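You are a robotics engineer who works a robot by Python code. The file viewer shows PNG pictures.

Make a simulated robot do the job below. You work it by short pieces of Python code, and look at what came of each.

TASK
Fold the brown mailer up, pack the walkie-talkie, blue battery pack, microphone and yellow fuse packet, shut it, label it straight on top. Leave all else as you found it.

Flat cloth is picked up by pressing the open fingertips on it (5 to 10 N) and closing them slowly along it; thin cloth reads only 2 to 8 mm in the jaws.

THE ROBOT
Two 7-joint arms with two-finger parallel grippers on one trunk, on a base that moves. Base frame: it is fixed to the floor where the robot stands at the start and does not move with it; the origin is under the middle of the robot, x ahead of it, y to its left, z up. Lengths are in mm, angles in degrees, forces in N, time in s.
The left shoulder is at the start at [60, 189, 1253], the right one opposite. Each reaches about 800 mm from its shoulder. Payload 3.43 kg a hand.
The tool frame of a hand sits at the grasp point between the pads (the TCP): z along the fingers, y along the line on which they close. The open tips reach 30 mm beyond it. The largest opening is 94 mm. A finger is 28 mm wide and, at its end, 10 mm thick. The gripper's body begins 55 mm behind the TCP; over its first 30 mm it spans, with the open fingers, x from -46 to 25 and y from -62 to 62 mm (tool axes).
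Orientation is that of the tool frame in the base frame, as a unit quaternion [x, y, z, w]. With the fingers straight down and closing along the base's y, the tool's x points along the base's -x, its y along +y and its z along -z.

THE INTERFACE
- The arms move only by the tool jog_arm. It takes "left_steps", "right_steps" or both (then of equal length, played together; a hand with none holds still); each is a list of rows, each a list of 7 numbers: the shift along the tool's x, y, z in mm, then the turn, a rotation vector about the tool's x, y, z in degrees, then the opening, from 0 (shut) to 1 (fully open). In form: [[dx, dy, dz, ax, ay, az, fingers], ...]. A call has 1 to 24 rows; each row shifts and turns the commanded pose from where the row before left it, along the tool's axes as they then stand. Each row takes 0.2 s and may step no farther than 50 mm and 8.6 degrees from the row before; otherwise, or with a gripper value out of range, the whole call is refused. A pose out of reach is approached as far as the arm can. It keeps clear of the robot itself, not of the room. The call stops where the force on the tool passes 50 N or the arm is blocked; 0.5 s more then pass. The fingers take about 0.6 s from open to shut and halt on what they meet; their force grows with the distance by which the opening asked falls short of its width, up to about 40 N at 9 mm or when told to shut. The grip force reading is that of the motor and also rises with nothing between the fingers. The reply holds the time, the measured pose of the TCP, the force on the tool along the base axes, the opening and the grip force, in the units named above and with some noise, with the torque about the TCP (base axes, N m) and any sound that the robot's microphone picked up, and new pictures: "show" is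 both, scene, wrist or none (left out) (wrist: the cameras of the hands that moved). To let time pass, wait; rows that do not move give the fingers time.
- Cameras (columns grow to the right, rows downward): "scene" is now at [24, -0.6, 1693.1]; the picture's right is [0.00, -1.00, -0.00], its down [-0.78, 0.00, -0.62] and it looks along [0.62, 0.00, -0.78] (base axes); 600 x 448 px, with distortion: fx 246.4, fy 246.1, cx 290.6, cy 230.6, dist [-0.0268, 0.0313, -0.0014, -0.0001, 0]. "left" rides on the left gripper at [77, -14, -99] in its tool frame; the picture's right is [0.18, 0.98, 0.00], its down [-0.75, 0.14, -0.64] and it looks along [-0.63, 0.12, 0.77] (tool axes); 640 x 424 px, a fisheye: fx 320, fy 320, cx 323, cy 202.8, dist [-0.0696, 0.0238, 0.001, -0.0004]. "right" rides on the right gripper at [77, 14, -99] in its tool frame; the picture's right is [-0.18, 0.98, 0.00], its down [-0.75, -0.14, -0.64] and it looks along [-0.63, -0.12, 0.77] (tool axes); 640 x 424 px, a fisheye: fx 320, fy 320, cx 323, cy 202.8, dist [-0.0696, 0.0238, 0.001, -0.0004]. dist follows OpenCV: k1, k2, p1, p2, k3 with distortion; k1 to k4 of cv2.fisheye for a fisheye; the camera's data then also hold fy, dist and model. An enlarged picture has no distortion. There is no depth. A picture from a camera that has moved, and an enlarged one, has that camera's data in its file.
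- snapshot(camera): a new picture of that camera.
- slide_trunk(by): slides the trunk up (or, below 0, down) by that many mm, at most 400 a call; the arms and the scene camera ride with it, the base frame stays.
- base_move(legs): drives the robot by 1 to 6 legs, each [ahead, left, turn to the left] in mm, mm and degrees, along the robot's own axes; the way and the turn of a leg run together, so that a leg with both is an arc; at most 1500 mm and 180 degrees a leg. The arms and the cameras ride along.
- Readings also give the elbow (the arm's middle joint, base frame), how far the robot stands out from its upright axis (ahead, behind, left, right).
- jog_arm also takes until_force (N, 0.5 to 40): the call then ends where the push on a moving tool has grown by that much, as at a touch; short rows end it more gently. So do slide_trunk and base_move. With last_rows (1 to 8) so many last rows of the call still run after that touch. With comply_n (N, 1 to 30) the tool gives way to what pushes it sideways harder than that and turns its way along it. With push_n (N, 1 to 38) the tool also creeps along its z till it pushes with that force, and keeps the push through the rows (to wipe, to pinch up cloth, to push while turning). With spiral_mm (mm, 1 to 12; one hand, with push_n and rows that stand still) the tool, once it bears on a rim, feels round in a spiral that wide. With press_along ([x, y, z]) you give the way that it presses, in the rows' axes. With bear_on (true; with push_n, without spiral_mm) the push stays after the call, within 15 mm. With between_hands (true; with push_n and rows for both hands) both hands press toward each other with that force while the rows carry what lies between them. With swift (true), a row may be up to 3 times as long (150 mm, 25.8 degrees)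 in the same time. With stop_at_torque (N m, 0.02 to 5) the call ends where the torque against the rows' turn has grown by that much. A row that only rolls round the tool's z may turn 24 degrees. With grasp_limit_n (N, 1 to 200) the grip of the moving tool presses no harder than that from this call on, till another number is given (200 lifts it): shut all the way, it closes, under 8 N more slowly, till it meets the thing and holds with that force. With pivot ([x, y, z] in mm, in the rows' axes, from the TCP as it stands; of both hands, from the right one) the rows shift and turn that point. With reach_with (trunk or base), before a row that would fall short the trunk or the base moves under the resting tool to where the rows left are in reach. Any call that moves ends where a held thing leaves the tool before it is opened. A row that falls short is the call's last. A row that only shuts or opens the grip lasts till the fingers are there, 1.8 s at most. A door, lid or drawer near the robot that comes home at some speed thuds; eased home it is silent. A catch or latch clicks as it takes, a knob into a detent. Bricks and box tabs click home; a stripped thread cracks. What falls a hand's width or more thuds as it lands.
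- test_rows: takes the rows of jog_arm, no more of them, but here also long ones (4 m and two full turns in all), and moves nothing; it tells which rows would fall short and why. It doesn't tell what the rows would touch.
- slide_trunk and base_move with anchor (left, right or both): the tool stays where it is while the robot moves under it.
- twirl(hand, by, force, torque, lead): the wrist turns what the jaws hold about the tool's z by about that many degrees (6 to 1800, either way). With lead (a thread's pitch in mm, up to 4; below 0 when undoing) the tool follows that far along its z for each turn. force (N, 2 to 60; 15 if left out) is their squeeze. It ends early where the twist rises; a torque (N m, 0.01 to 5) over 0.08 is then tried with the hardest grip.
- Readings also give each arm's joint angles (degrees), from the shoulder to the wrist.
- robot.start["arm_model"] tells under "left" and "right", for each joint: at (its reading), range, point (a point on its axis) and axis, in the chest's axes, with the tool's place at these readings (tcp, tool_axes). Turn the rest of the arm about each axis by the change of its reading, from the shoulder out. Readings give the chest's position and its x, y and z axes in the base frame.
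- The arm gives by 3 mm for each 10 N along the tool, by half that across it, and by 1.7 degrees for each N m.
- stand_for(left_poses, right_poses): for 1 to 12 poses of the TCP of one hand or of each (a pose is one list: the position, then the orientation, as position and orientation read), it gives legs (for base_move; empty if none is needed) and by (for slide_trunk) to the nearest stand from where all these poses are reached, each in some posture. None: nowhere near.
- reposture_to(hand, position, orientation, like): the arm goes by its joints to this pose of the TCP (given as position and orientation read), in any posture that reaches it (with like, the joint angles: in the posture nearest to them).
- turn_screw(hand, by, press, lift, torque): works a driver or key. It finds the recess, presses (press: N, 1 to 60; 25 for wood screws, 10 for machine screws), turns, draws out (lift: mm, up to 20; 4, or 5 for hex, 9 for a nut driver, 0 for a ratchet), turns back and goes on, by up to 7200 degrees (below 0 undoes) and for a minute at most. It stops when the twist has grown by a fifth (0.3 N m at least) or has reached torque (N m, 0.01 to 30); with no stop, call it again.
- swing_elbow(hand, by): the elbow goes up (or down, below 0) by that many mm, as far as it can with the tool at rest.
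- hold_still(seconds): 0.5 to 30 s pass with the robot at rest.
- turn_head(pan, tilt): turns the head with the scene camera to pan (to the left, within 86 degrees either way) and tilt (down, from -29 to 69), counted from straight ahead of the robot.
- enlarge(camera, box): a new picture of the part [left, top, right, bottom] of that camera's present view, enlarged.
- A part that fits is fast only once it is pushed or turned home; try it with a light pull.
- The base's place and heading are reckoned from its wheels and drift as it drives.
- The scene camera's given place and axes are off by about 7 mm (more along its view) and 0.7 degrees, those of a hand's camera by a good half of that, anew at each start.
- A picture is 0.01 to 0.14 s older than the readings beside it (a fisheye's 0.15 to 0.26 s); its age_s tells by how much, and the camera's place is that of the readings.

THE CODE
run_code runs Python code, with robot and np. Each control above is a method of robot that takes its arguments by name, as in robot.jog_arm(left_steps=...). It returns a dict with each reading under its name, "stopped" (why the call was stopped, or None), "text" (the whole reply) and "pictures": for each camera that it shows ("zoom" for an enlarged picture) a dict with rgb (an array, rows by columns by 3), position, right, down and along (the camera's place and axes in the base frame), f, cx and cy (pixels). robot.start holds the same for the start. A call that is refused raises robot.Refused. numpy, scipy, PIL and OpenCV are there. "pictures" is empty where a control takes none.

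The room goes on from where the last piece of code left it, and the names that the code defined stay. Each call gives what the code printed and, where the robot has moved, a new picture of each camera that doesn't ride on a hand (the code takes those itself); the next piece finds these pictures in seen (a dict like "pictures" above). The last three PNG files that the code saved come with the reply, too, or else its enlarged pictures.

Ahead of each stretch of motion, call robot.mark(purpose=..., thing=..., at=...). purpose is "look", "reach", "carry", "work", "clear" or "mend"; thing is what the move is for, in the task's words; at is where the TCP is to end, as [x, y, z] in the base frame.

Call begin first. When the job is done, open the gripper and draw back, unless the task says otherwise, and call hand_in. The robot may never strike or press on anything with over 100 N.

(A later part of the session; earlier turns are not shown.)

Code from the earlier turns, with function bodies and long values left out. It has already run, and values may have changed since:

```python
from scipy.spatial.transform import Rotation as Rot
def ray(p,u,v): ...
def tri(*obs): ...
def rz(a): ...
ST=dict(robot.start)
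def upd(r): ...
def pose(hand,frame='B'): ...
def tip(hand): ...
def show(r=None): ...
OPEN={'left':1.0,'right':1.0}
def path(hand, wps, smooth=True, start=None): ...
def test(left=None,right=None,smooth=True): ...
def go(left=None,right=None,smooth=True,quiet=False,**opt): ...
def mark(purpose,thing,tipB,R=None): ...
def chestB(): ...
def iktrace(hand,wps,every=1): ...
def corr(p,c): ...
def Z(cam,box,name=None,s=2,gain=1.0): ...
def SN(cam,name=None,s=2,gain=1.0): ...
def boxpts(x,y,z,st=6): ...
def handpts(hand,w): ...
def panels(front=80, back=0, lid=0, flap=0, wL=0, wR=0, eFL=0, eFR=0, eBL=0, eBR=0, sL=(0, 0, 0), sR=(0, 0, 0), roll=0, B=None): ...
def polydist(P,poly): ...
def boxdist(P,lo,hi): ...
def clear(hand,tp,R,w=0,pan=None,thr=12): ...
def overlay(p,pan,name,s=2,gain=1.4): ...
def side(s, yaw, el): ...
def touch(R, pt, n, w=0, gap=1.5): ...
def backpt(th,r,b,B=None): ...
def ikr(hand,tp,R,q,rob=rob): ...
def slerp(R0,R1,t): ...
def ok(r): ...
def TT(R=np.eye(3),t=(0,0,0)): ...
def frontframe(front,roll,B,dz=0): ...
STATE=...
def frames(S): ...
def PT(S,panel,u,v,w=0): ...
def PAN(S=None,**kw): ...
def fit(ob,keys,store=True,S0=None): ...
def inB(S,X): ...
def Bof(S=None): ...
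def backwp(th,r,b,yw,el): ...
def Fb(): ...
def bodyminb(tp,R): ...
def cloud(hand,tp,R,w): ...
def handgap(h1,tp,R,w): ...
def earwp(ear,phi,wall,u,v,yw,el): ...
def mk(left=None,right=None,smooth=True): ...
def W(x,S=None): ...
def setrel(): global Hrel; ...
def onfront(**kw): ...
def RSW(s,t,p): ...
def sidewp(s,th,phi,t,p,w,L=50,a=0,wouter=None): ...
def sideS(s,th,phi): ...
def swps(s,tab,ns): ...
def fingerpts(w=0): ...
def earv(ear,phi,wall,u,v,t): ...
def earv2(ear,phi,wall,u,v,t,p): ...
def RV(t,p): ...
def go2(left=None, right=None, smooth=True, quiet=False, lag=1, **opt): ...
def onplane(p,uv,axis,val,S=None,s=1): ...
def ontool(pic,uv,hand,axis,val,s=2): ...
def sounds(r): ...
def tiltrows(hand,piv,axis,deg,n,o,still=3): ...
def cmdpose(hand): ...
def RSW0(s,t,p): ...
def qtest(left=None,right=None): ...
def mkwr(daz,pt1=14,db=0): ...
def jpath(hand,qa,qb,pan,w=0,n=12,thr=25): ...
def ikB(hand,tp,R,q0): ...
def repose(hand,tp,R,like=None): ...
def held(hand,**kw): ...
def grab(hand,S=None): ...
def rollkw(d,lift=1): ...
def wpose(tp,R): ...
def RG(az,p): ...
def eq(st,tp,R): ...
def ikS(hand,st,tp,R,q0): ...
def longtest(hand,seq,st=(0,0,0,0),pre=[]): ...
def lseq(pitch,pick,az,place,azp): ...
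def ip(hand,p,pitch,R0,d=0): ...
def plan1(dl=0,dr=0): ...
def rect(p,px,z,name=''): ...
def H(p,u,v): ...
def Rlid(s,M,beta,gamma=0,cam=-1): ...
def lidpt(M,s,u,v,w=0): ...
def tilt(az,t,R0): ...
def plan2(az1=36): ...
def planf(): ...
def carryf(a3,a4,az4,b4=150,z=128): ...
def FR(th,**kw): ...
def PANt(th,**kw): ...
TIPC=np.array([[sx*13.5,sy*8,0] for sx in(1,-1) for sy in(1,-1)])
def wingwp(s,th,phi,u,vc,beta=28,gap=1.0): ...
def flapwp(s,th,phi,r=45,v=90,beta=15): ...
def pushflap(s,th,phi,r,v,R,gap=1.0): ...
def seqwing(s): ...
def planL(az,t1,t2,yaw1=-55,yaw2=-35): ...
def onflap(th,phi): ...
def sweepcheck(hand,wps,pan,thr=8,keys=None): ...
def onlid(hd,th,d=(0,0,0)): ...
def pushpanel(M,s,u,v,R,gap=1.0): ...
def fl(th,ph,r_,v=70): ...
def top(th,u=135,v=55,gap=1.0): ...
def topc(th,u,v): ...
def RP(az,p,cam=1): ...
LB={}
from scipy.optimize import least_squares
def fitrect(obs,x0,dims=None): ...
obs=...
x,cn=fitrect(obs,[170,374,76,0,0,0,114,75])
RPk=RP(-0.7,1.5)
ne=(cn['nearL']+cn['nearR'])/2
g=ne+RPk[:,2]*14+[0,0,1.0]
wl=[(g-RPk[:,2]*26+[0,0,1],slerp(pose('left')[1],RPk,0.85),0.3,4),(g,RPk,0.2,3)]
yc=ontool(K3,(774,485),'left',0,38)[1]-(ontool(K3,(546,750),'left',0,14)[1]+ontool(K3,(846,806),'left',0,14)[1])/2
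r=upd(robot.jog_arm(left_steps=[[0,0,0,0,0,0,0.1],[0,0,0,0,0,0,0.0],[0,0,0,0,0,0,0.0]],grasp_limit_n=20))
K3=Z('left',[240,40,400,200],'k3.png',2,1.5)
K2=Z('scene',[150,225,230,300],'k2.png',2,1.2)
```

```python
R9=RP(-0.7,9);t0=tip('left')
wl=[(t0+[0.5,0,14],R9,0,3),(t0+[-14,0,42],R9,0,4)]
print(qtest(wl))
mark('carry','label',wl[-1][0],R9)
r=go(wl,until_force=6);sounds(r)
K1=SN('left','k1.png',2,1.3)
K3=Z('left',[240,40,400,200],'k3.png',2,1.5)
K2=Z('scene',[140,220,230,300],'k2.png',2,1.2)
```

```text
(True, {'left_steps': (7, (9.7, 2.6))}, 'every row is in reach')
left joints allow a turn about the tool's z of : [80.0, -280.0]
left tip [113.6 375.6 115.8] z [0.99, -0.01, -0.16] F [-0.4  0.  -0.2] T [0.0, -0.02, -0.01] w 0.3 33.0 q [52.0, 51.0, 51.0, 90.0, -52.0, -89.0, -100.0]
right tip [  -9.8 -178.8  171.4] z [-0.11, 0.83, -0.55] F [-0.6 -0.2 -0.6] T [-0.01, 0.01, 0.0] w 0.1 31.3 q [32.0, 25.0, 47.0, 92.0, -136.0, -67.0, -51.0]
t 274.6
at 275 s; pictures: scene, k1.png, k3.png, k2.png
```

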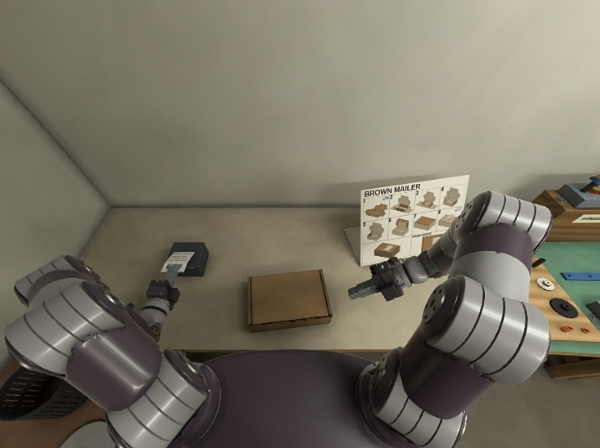

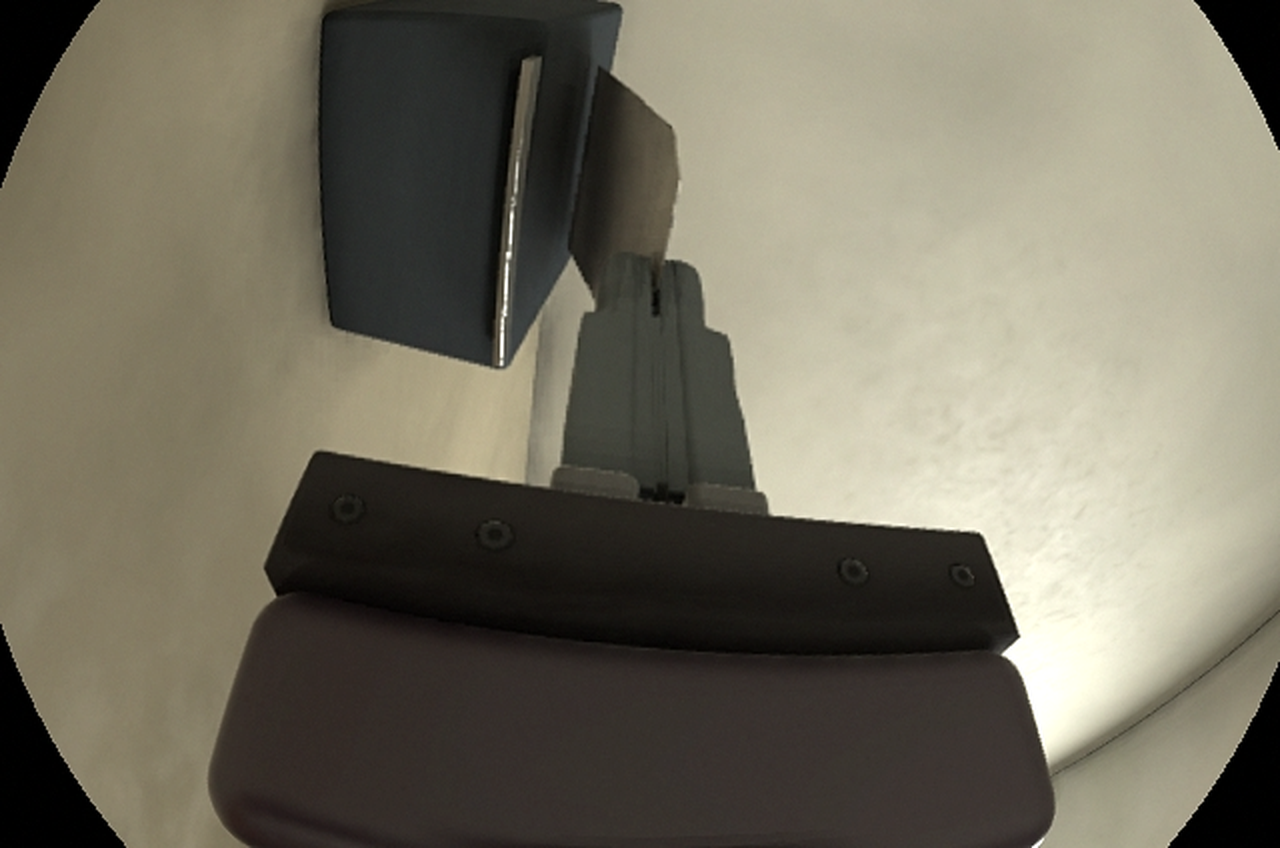

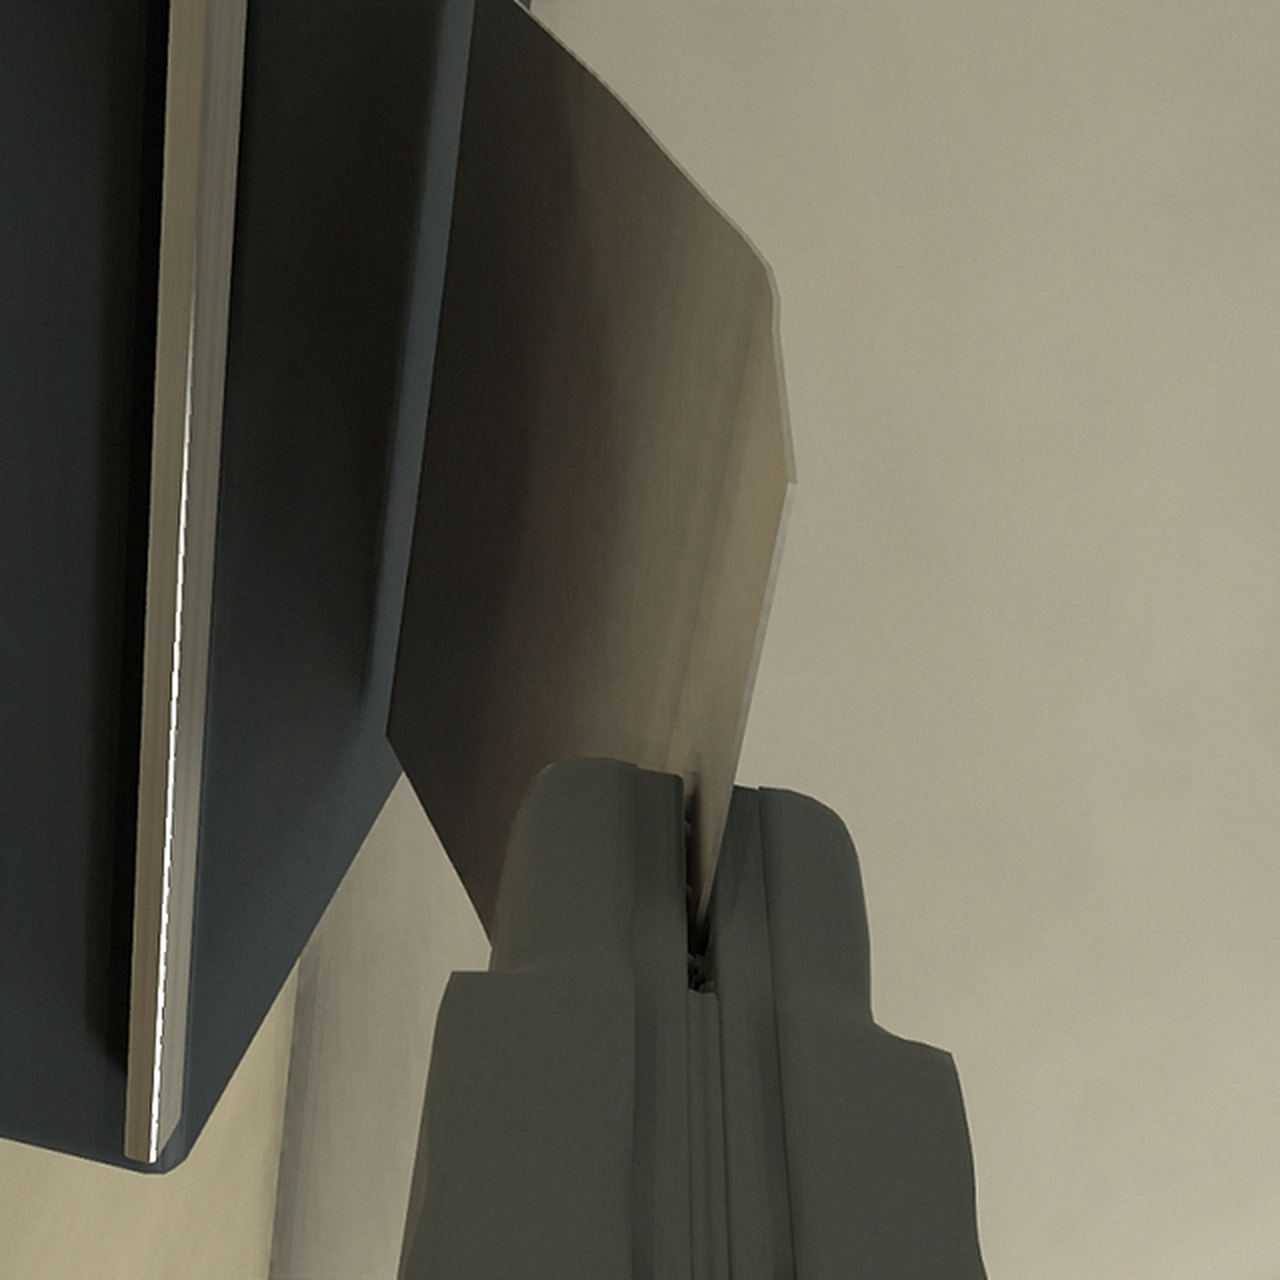

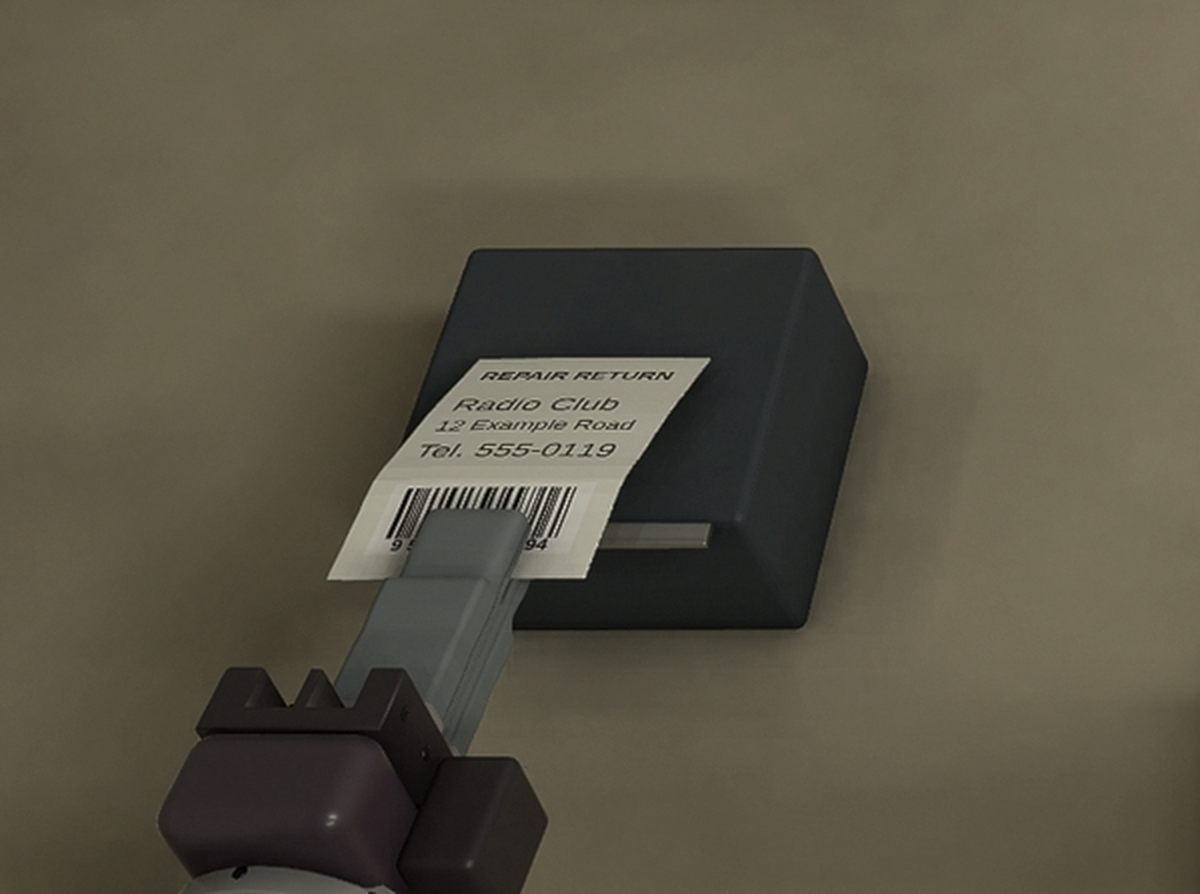

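```python
p,R=pose('left')
for n,a_,b_ in [('farL',H(K1,598,66),H(K2,479,359)),('farR',H(K3,387,735),H(K2,710,358)),('nearL',H(K3,793,483),H(K2,328,579)),('knee1L',H(K3,775,285),H(K2,377,476))]:
    X,e=tri(a_,b_);print(n,X,np.round(e,1),np.round(R.T@(X-p),1))
for px in [(793,483),(778,330),(775,285),(750,235),(680,165),(610,82),(520,0)]: print(px,ontool(K3,px,'left',0,38))
print(ontool(K1,(598,66),'left',0,38),ontool(K3,(387,735),'left',0,-38))
```

```text
farL [203.2 414.3  77.1] [0.9 0.9] [ 39.7 -24.1 124.1]
farR [202.6 338.2  77. ] [1.1 1.1] [-36.4 -24.  124.4]
nearL [ 98.6 414.1 118.2] [0.2 0.2] [38.3 -0.2 14.3]
knee1L [136.6 413.1 113.1] [0.7 0.7] [37.8  0.8 52.6]
(793, 483) [38.  -0.3 14.6]
(778, 330) [38.  -0.1 40.5]
(775, 285) [38.   0.1 49.9]
(750, 235) [38.  -1.3 60.4]
(680, 165) [38.  -6.1 75.1]
(610, 82) [ 38.  -11.8  96.3]
(520, 0) [ 38.  -20.4 119.6]
[ 38.  -24.9 129.4] [-38.  -24.8 125.8]
at 275 s; pictures: none, as the robot has not moved
```

```python
mark('carry','label',tip('left')+[-170,0,0],R9)
r=upd(robot.base_move(legs=[[-170,0,0]]));show(r);sounds(r)
print(chestB()[0],np.round(chestB()[1],3))
S1=SN('scene','s1.png',2,1.2)
```

```text
left tip [-49.8 372.6 113.8] z [0.99, -0.01, -0.16] F [0.7 0.7 0.1] T [0.02, 0.03, -0.01] w 0.3 32.3 q [52.0, 51.0, 51.0, 90.0, -52.0, -89.0, -100.0]
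right tip [-172.5 -180.9  169.1] z [-0.11, 0.82, -0.55] F [0.7 0.1 1. ] T [-0.01, -0.01, 0.01] w 0.1 31.4 q [32.0, 25.0, 47.0, 92.0, -136.0, -67.0, -51.0]
t 276.2
[-492.6   -6.4  392.7] [[ 1. -0.  0.]
 [ 0.  1.  0.]
 [-0. -0.  1.]]
at 276 s; pictures: scene, s1.png
```

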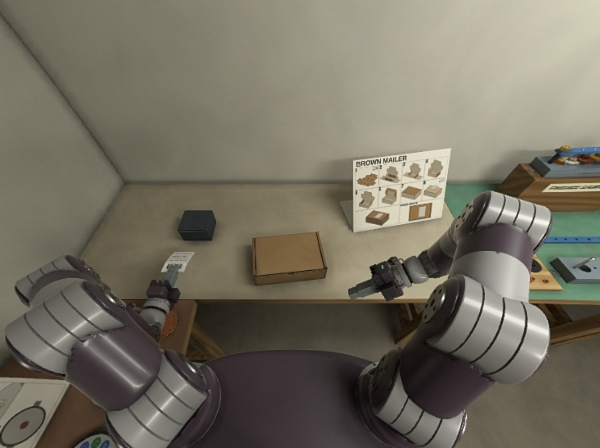

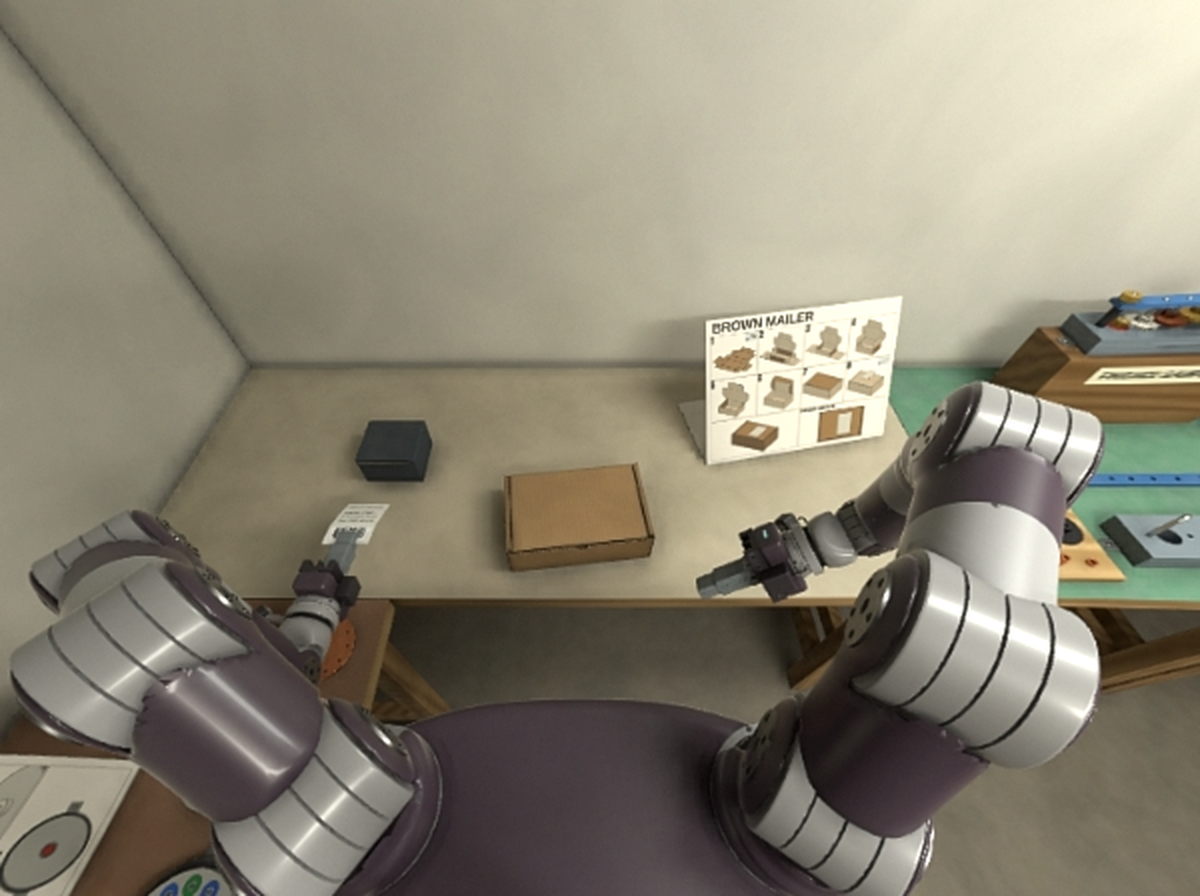

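```python
c0=np.array([chestB()[0][0]+1.9,chestB()[0][1]+2.1,0]);print(c0)
CD=Z('scene',[350,175,450,235],'cd.png',2,1.0)
E1=Z('scene',[240,220,340,295],'e1.png',2,1.5)
K1=SN('left','k1.png',2,1.2)
```

```text
[-490.7   -4.3    0. ]
at 276 s; pictures: cd.png, e1.png, k1.png
```

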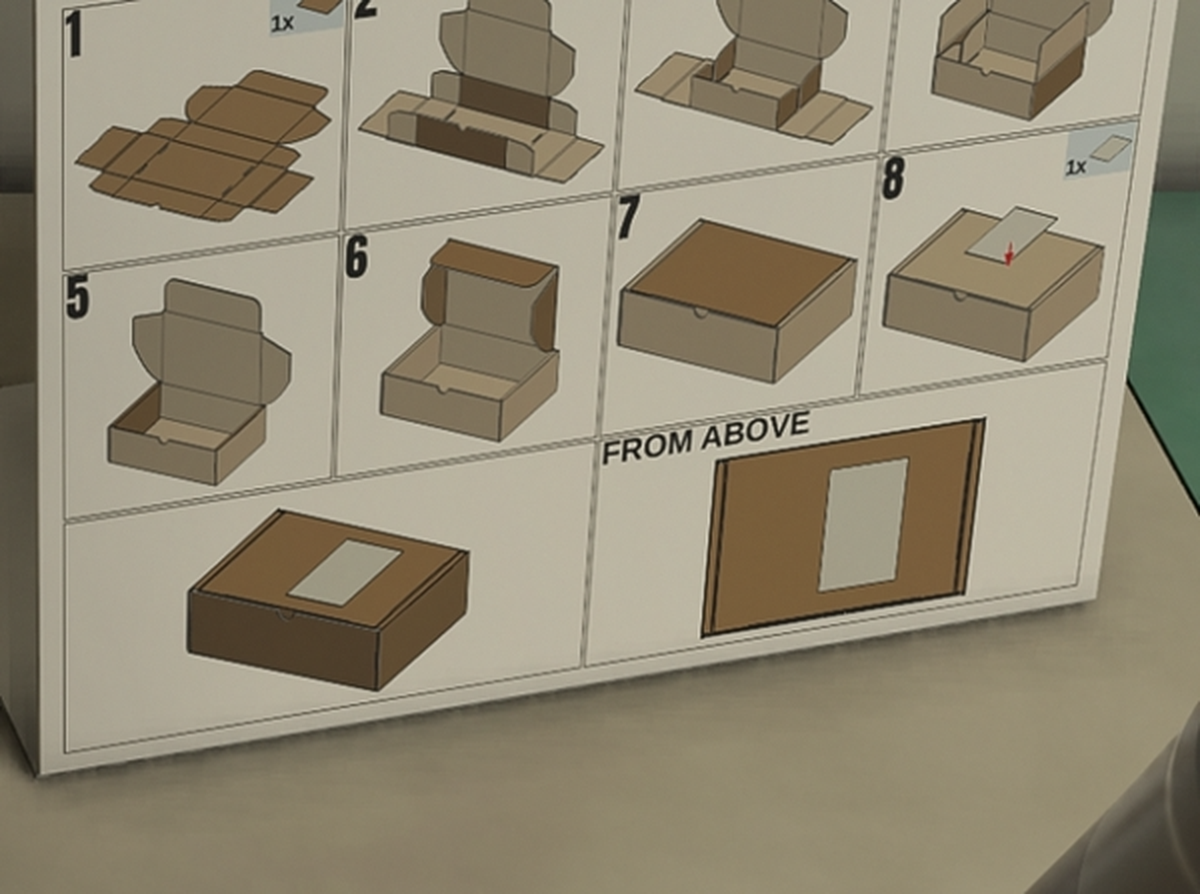

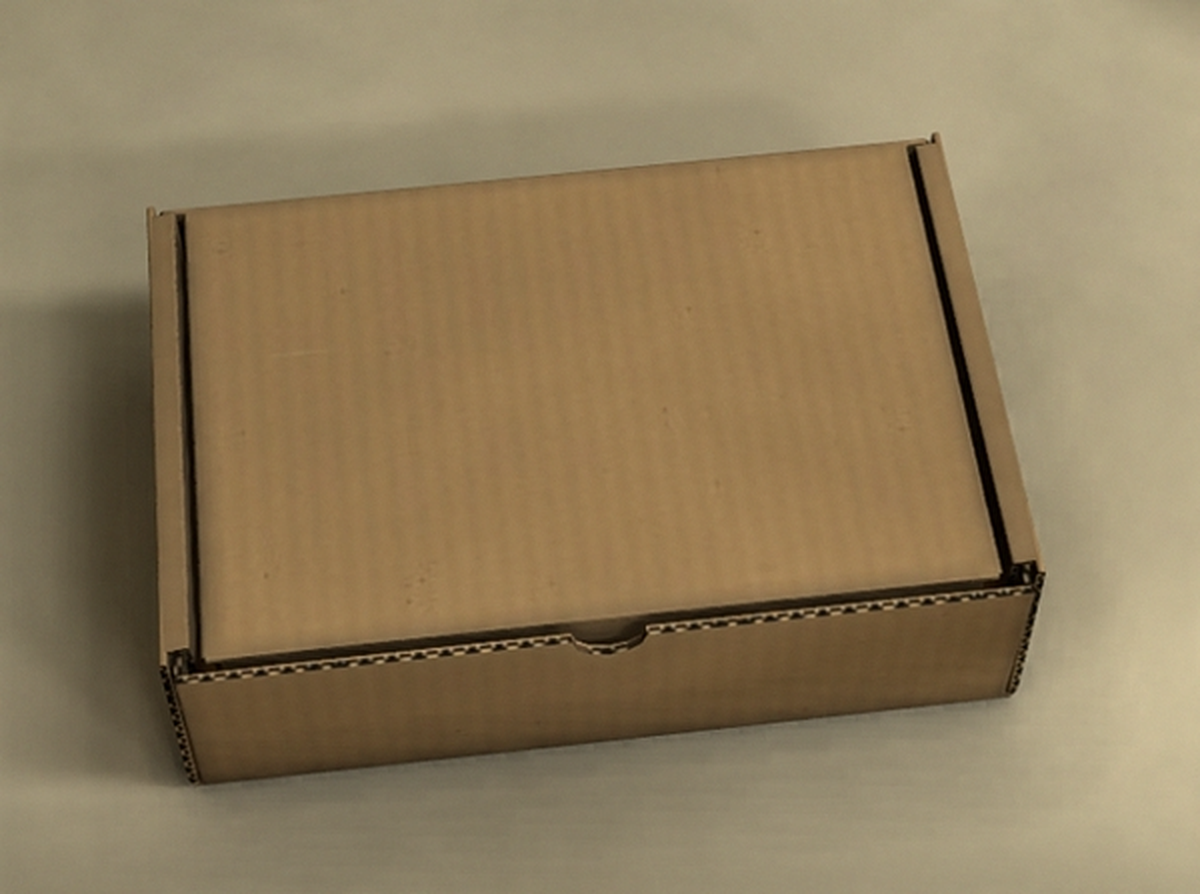

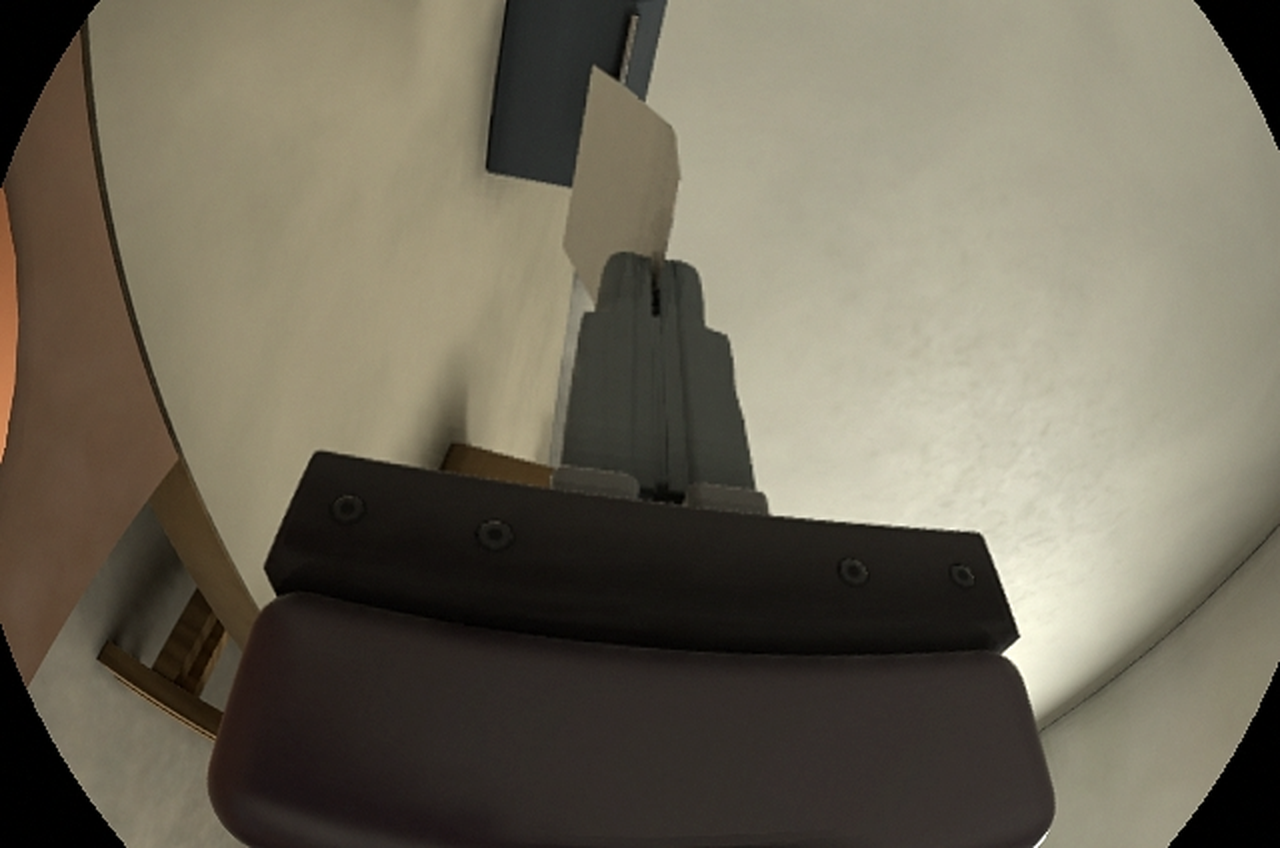

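```python
import cv2
def homo(src,dst,pts): 
    Hh=cv2.getPerspectiveTransform(np.float32(src),np.float32(dst));return cv2.perspectiveTransform(np.float32([pts]),Hh)[0]
box=[(82,128.5),(82,-128.5),(-82,-128.5),(-82,128.5)]
a=homo([(716,461),(985,419),(965,594),(702,637)],box,[(832,470),(909,457),(895,579),(819,592)]);print(a,a.mean(0))
a=homo([(279,510),(469,551),(380,629),(188,592)],box,[(348,540),(403,551),(342,604),(290,595)]);print(a,a.mean(0))
CD2=Z('scene',[400,198,440,226],'cd2.png',2,1.0)
ob=[(E1,(177,679),'front',-77.3,125.5,0),(E1,(1034,587),'front',-77.3,-125.5,0),(E1,(196,784),'base',-82,127,-1),(E1,(1012,696),'base',-82,-127,-1),
(E1,(186,212),'lid',0,117,-1),(E1,(906,143),'lid',0,-117,-1),(E1,(203,657),'lid',160,117,-1),(E1,(1001,574),'lid',160,-117,-1)]
print({k:round(STATE[k],1) for k in('a','b','yaw','lid','front')})
fit(ob,['a','b','yaw','lid','front'],store=True)
TH1=180-STATE['back']-STATE['lid'];print(TH1)
overlay(E1,PAN(),'e1o.png')
```

```text
[[ 56.8  15.9]
 [ 57.6 -58. ]
 [-56.3 -56.8]
 [-57.   17.3]] [  0.3 -20.4]
[[ 57.4  19.5]
 [ 58.5 -54.4]
 [-51.7 -53.3]
 [-53.8  15.4]] [  2.6 -18.2]
{'a': 32.1, 'b': -2.6, 'yaw': 6.0, 'lid': 90.2, 'front': 88.6}
{'a': 34.6, 'b': -5.5, 'yaw': 6.1, 'lid': 92.1, 'front': 86.5} res [0.7 0.6 1.5 1.5 1.6 1.2 0.5 0.2]
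-1.9184715588173304
at 276 s; pictures: cd2.png, e1o.png
```

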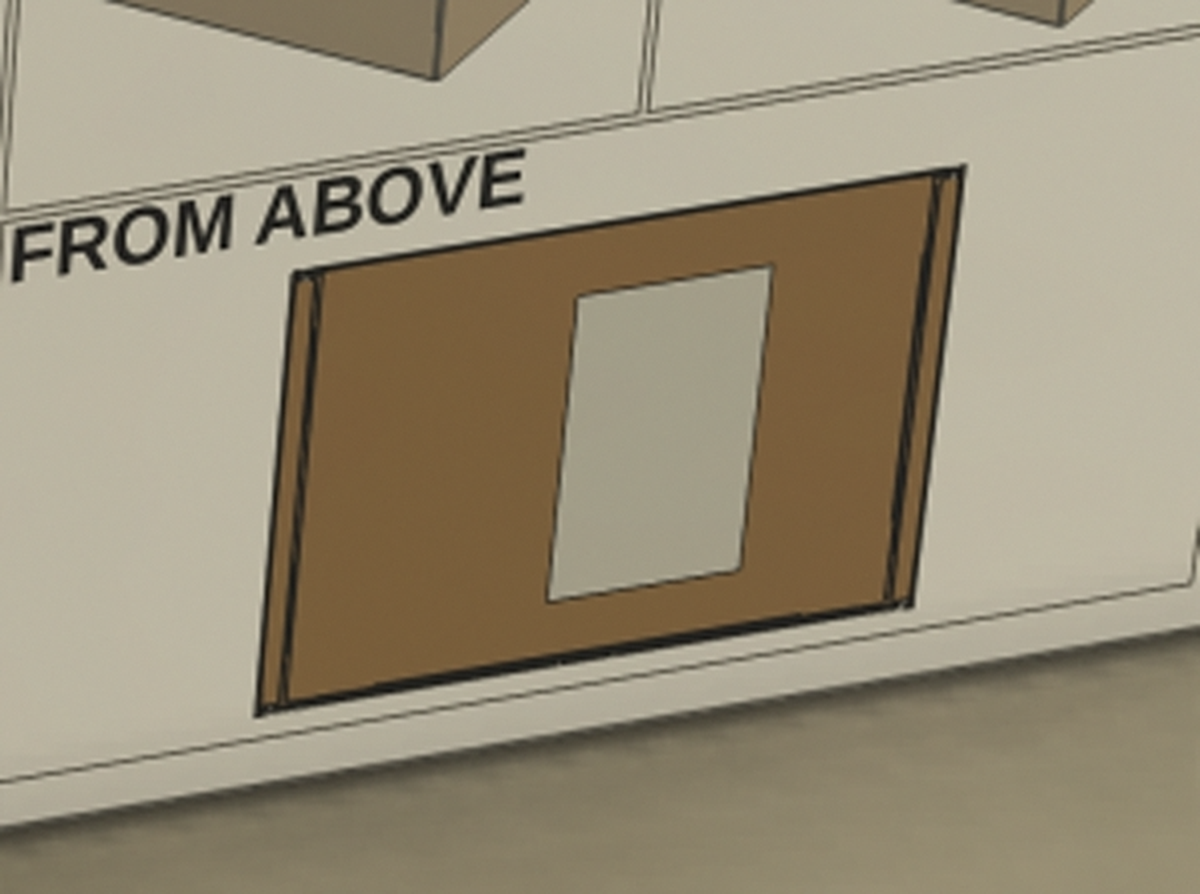

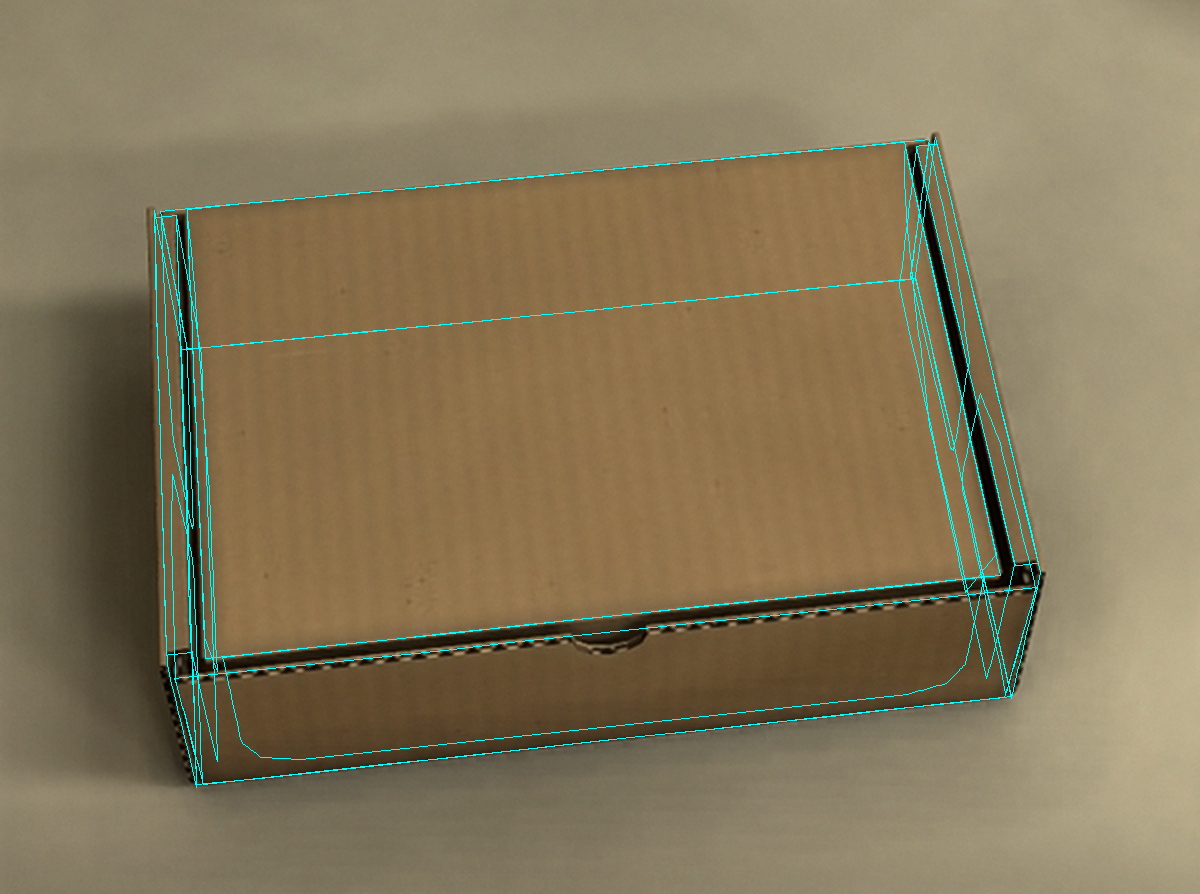

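```python
YW=STATE['yaw'];L=FR(TH1)['lid'];VB=-18
def onl(a,b=VB,h=0): return lidpt(L,1,81.3-a,b,-1-h)
PL=13;RL=RP(YW-0.4,PL);ea=rz(YW)@[1,0,0];eb=rz(YW)@[0,1,0]
def lay(el,rad=75.2,up=0,F=None):
    F=onl(57.5,VB,0.5) if F is None else F
    h1=F-rad*np.cos(np.radians(el))*ea+[0,0,rad*np.sin(np.radians(el))+up];return h1-22.3*RL[:,2]-0.5*eb
for el in(32,20,10,6): print(el,lay(el),inB(STATE,lay(el)),clear('left',lay(el),RL,6,{k:PAN()[k] for k in('lid','front')},15))
zr=L[:3,2];xr=-L[:3,0];RR=np.c_[xr,np.cross(zr,xr),zr];print(np.round(RR,2))
hov=lay(32,up=14)
wl=[(np.array([-38,270,150.]),slerp(R9,RL,0.3),0,4),(hov+[-8,70,14],slerp(R9,RL,0.85),0,5),(hov,RL,0,4)]
wr=[(np.array([-90,-165,185.]),slerp(pose('right')[1],RR,0.3),0.1,4),(onl(42,VB-70,85),slerp(pose('right')[1],RR,0.85),0.25,5),(onl(42,VB-15,70),RR,0.32,4)]
print(np.degrees(Rot.from_matrix(pose('right')[1].T@RR).magnitude()))
test(wl,wr);iktrace('right',wr,2);iktrace('left',wl,3)
print(longtest('right',[(w[0],w[1]) for w in wr]+[(onl(39),RR),(onl(-42),RR),(onl(-42,VB,60),RR)]))
print(longtest('left',[(w[0],w[1]) for w in wl]+[(lay(6),RL),(lay(6)-50*RL[:,2],RL),(lay(6)-60*RL[:,2]+[0,100,20],RL)]))
```

```text
32 [  9.  -26.7 124.1] [-27.8 -18.3 123.6] {}
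20 [  2.1 -27.4 109.9] [-34.7 -18.3 109.4] {}
10 [ -1.3 -27.8  97.3] [-38.  -18.3  96.8] {'tip/lid': 9, 'finger/lid': 8, 'finger/front': 8}
6 [ -2.  -27.9  92.1] [-38.8 -18.3  91.6] {'tip/lid': 4, 'finger/lid': 2, 'finger/front': 3}
[[ 1.   0.1  0. ]
 [ 0.1 -1.   0. ]
 [ 0.   0.  -1. ]]
61.77507860504435
{'left_steps': (13, (np.float64(54.6), np.float64(0.8))), 'right_steps': (13, (np.float64(49.2), np.float64(6.8)))}
right hand would fall short: row 9, 10, 11, 12, 13 (row 9: joint 5 at its end (1 is at the shoulder); short by 18.0 mm and 5.0 degrees; another posture of the arm reaches the last pose; with reach_with the robot looks for a place from which the rows are in reach)
1 [  28.8   23.8   45.1   91.1 -136.3  -65.6  -47.3] 0.0
3 [  21.3   22.5   41.5   88.3 -137.9  -61.7  -40.5] 0.0
5 [  12.1   26.1   36.4   81.1 -143.3  -57.1  -30.2] 0.0
7 [   1.1   39.9   26.6   64.6 -155.6  -56.4  -13.6] 0.0
9 [  -5.9   62.9  -12.3   79.9 -162.   -49.1   -8.4] 29.8
11 [  -9.5   62.7  -12.3   82.8 -162.   -43.7   -7.6] 48.0
13 [ -12.9   62.3  -12.3   86.3 -162.   -38.3   -7. ] 66.3
1 [  47.8   47.9   52.6   94.4  -47.3  -90.6 -101.2] 0.0
4 [  26.3   41.1   57.1  104.1  -25.1 -100.3  -99.4] 0.0
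7 [-20.2  39.9  54.9 103.4  23.2 -95.4 -82.8] 0.0
10 [-41.   43.3  46.4  95.2  45.4 -80.9 -86.5] 0.0
13 [-47.   48.7  42.   88.1  53.  -76.4 -91. ] 0.0
right hand would fall short: row 2, 3, 4, 5, 6 (row 2: joint 3, 5 at its end (1 is at the shoulder); short by 14.0 mm and 4.0 degrees; another posture of the arm reaches the last pose; with reach_with the robot looks for a place from which the rows are in reach)
every row is in reach
at 276 s; pictures: scene
```

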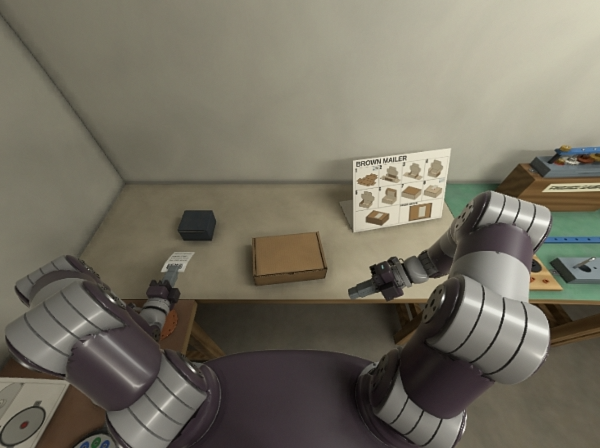

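```python
Lr=np.c_[-L[:3,0],L[:3,1],-L[:3,2]];print(np.round(Lr,2),np.linalg.det(Lr))
def RS(az,p): return Lr@RP(az,p,-1)
def pressp(a,b,h,R):
    k=(TIPC@R.T@L[:3,2]).max();off=R[:,1]*8*np.sign(R[:,1]@L[:3,2]);return onl(a,b,h)-off
for az,p in [(90,40),(90,50),(75,45),(75,55),(60,45),(60,55),(45,45),(45,55)]:
    Rr=RS(az,p);seq=[(pressp(39,VB-30,50,Rr),Rr),(pressp(39,VB,0,Rr),Rr),(pressp(0,VB,0,Rr),Rr),(pressp(-38,VB,0,Rr),Rr),(pressp(-38,VB-40,50,Rr),Rr)]
    print(az,p,round(np.degrees(Rot.from_matrix(pose('right')[1].T@Rr).magnitude())),longtest('right',seq)[:110],ikB('right',*seq[1],np.array(ST['right_joint angles']))[0],clear('right',*seq[1],0,{k:PAN()[k] for k in('lid','rimR')},15))
```

```text
[[ 1.  -0.1 -0. ]
 [ 0.1  1.  -0. ]
 [ 0.   0.   1. ]] 1.0
90 40 28 every row is in reach [  -0.1   72.2   18.9   44.1 -122.8  -65.5  -42.1] {'tip/lid': -1, 'finger/lid': 7, 'body/lid': 14, 'body/rimR': 12}
90 50 32 every row is in reach [  -3.4   66.    21.2   47.8 -130.2  -57.4  -36.1] {'tip/lid': -1, 'finger/lid': 11}
75 45 25 every row is in reach [  -1.9   57.5   31.1   55.3 -112.2  -48.8  -43. ] {'tip/lid': -1, 'finger/lid': 9}
75 55 30 every row is in reach [  -5.7   55.1   29.1   57.4 -123.6  -41.9  -30.7] {'tip/lid': -1, 'finger/lid': 12}
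60 45 29 every row is in reach [ -3.6  47.7  42.3  60.1 -93.7 -39.  -48.7] {'tip/lid': -1, 'finger/lid': 9}
60 55 32 every row is in reach [  -7.2   47.8   36.3   62.7 -109.   -31.3  -31.6] {'tip/lid': -1, 'finger/lid': 12}
45 45 38 every row is in reach [ -7.   38.3  55.5  59.3 -71.5 -31.2 -55.7] {'tip/lid': -1, 'finger/lid': 9}
45 55 40 every row is in reach [-10.   40.2  46.7  62.5 -91.9 -22.1 -33.6] {'tip/lid': -1, 'finger/lid': 12}
at 276 s; pictures: scene
```

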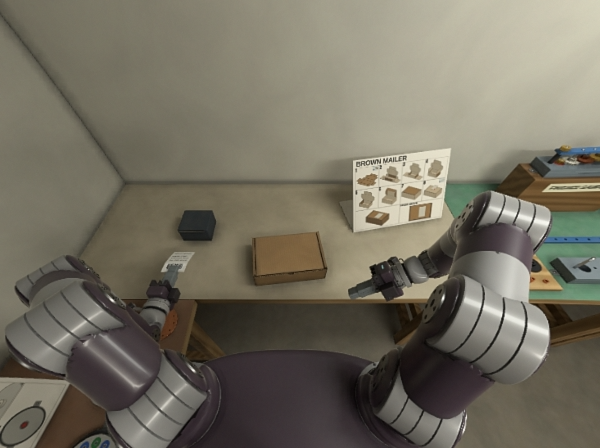

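```python
Rr=RS(70,55)
wl=[(np.array([-38,275,148.]),slerp(R9,RL,0.3),0,5),(hov+[-8,70,12],slerp(R9,RL,0.85),0,7),(hov,RL,0,5)]
wr=[(tip('right'),pose('right')[1],0,4),(np.array([-40,-150,170.]),slerp(pose('right')[1],Rr,0.5),0,7),(pressp(39,VB-65,42,Rr),Rr,0,6)]
print(qtest(wl,wr));sweepcheck('right',wr,PAN(),20,['lid','rimR','front']);sweepcheck('left',wl,PAN(),20,['lid','rimL','front'])
# height of the label's hanging edge along the way
print([np.round((p_+R_@[0,-26,125])[1:]).tolist() for p_,R_,o in path('left',wl)])
assert qtest(wl,wr)[0]
mark('carry','label',hov,RL)
r=go(wl,wr);sounds(r)
E1=Z('scene',[240,215,340,290],'e1.png',2,1.4)
K1=SN('left','k1.png',2,1.2)
E2=SN('right','e2.png',2,1.2)
```

```text
(True, {'left_steps': (17, (39.5, 0.6)), 'right_steps': (17, (27.9, 2.5))}, 'every row is in reach')
[[357.0, 82.0], [340.0, 91.0], [321.0, 98.0], [300.0, 103.0], [277.0, 106.0], [249.0, 106.0], [216.0, 106.0], [178.0, 106.0], [141.0, 105.0], [105.0, 105.0], [74.0, 105.0], [51.0, 104.0], [32.0, 103.0], [16.0, 101.0], [1.0, 98.0], [-10.0, 95.0], [-18.0, 91.0]]
left joints allow a turn about the tool's z of : [80.0, -280.0]
right joints allow a turn about the tool's z of : [210.0, -150.0]
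left tip [  6.2 -24.9 140.7] z [0.97, 0.1, -0.22] F [ 0.4 -0.2 -0.3] T [0.02, -0.01, -0.02] w 0.3 32.9 q [-47.0, 48.0, 43.0, 88.0, 53.0, -77.0, -91.0]
right tip [ 77.9 -77.4 127.2] z [0.17, 0.56, -0.81] F [-0.5 -0.7  0.1] T [0.02, -0.01, -0.02] w 0.1 30.5 q [2.0, 45.0, 32.0, 63.0, -125.0, -43.0, -31.0]
t 280.9
at 281 s; pictures: scene, e1.png, k1.png, e2.png
```

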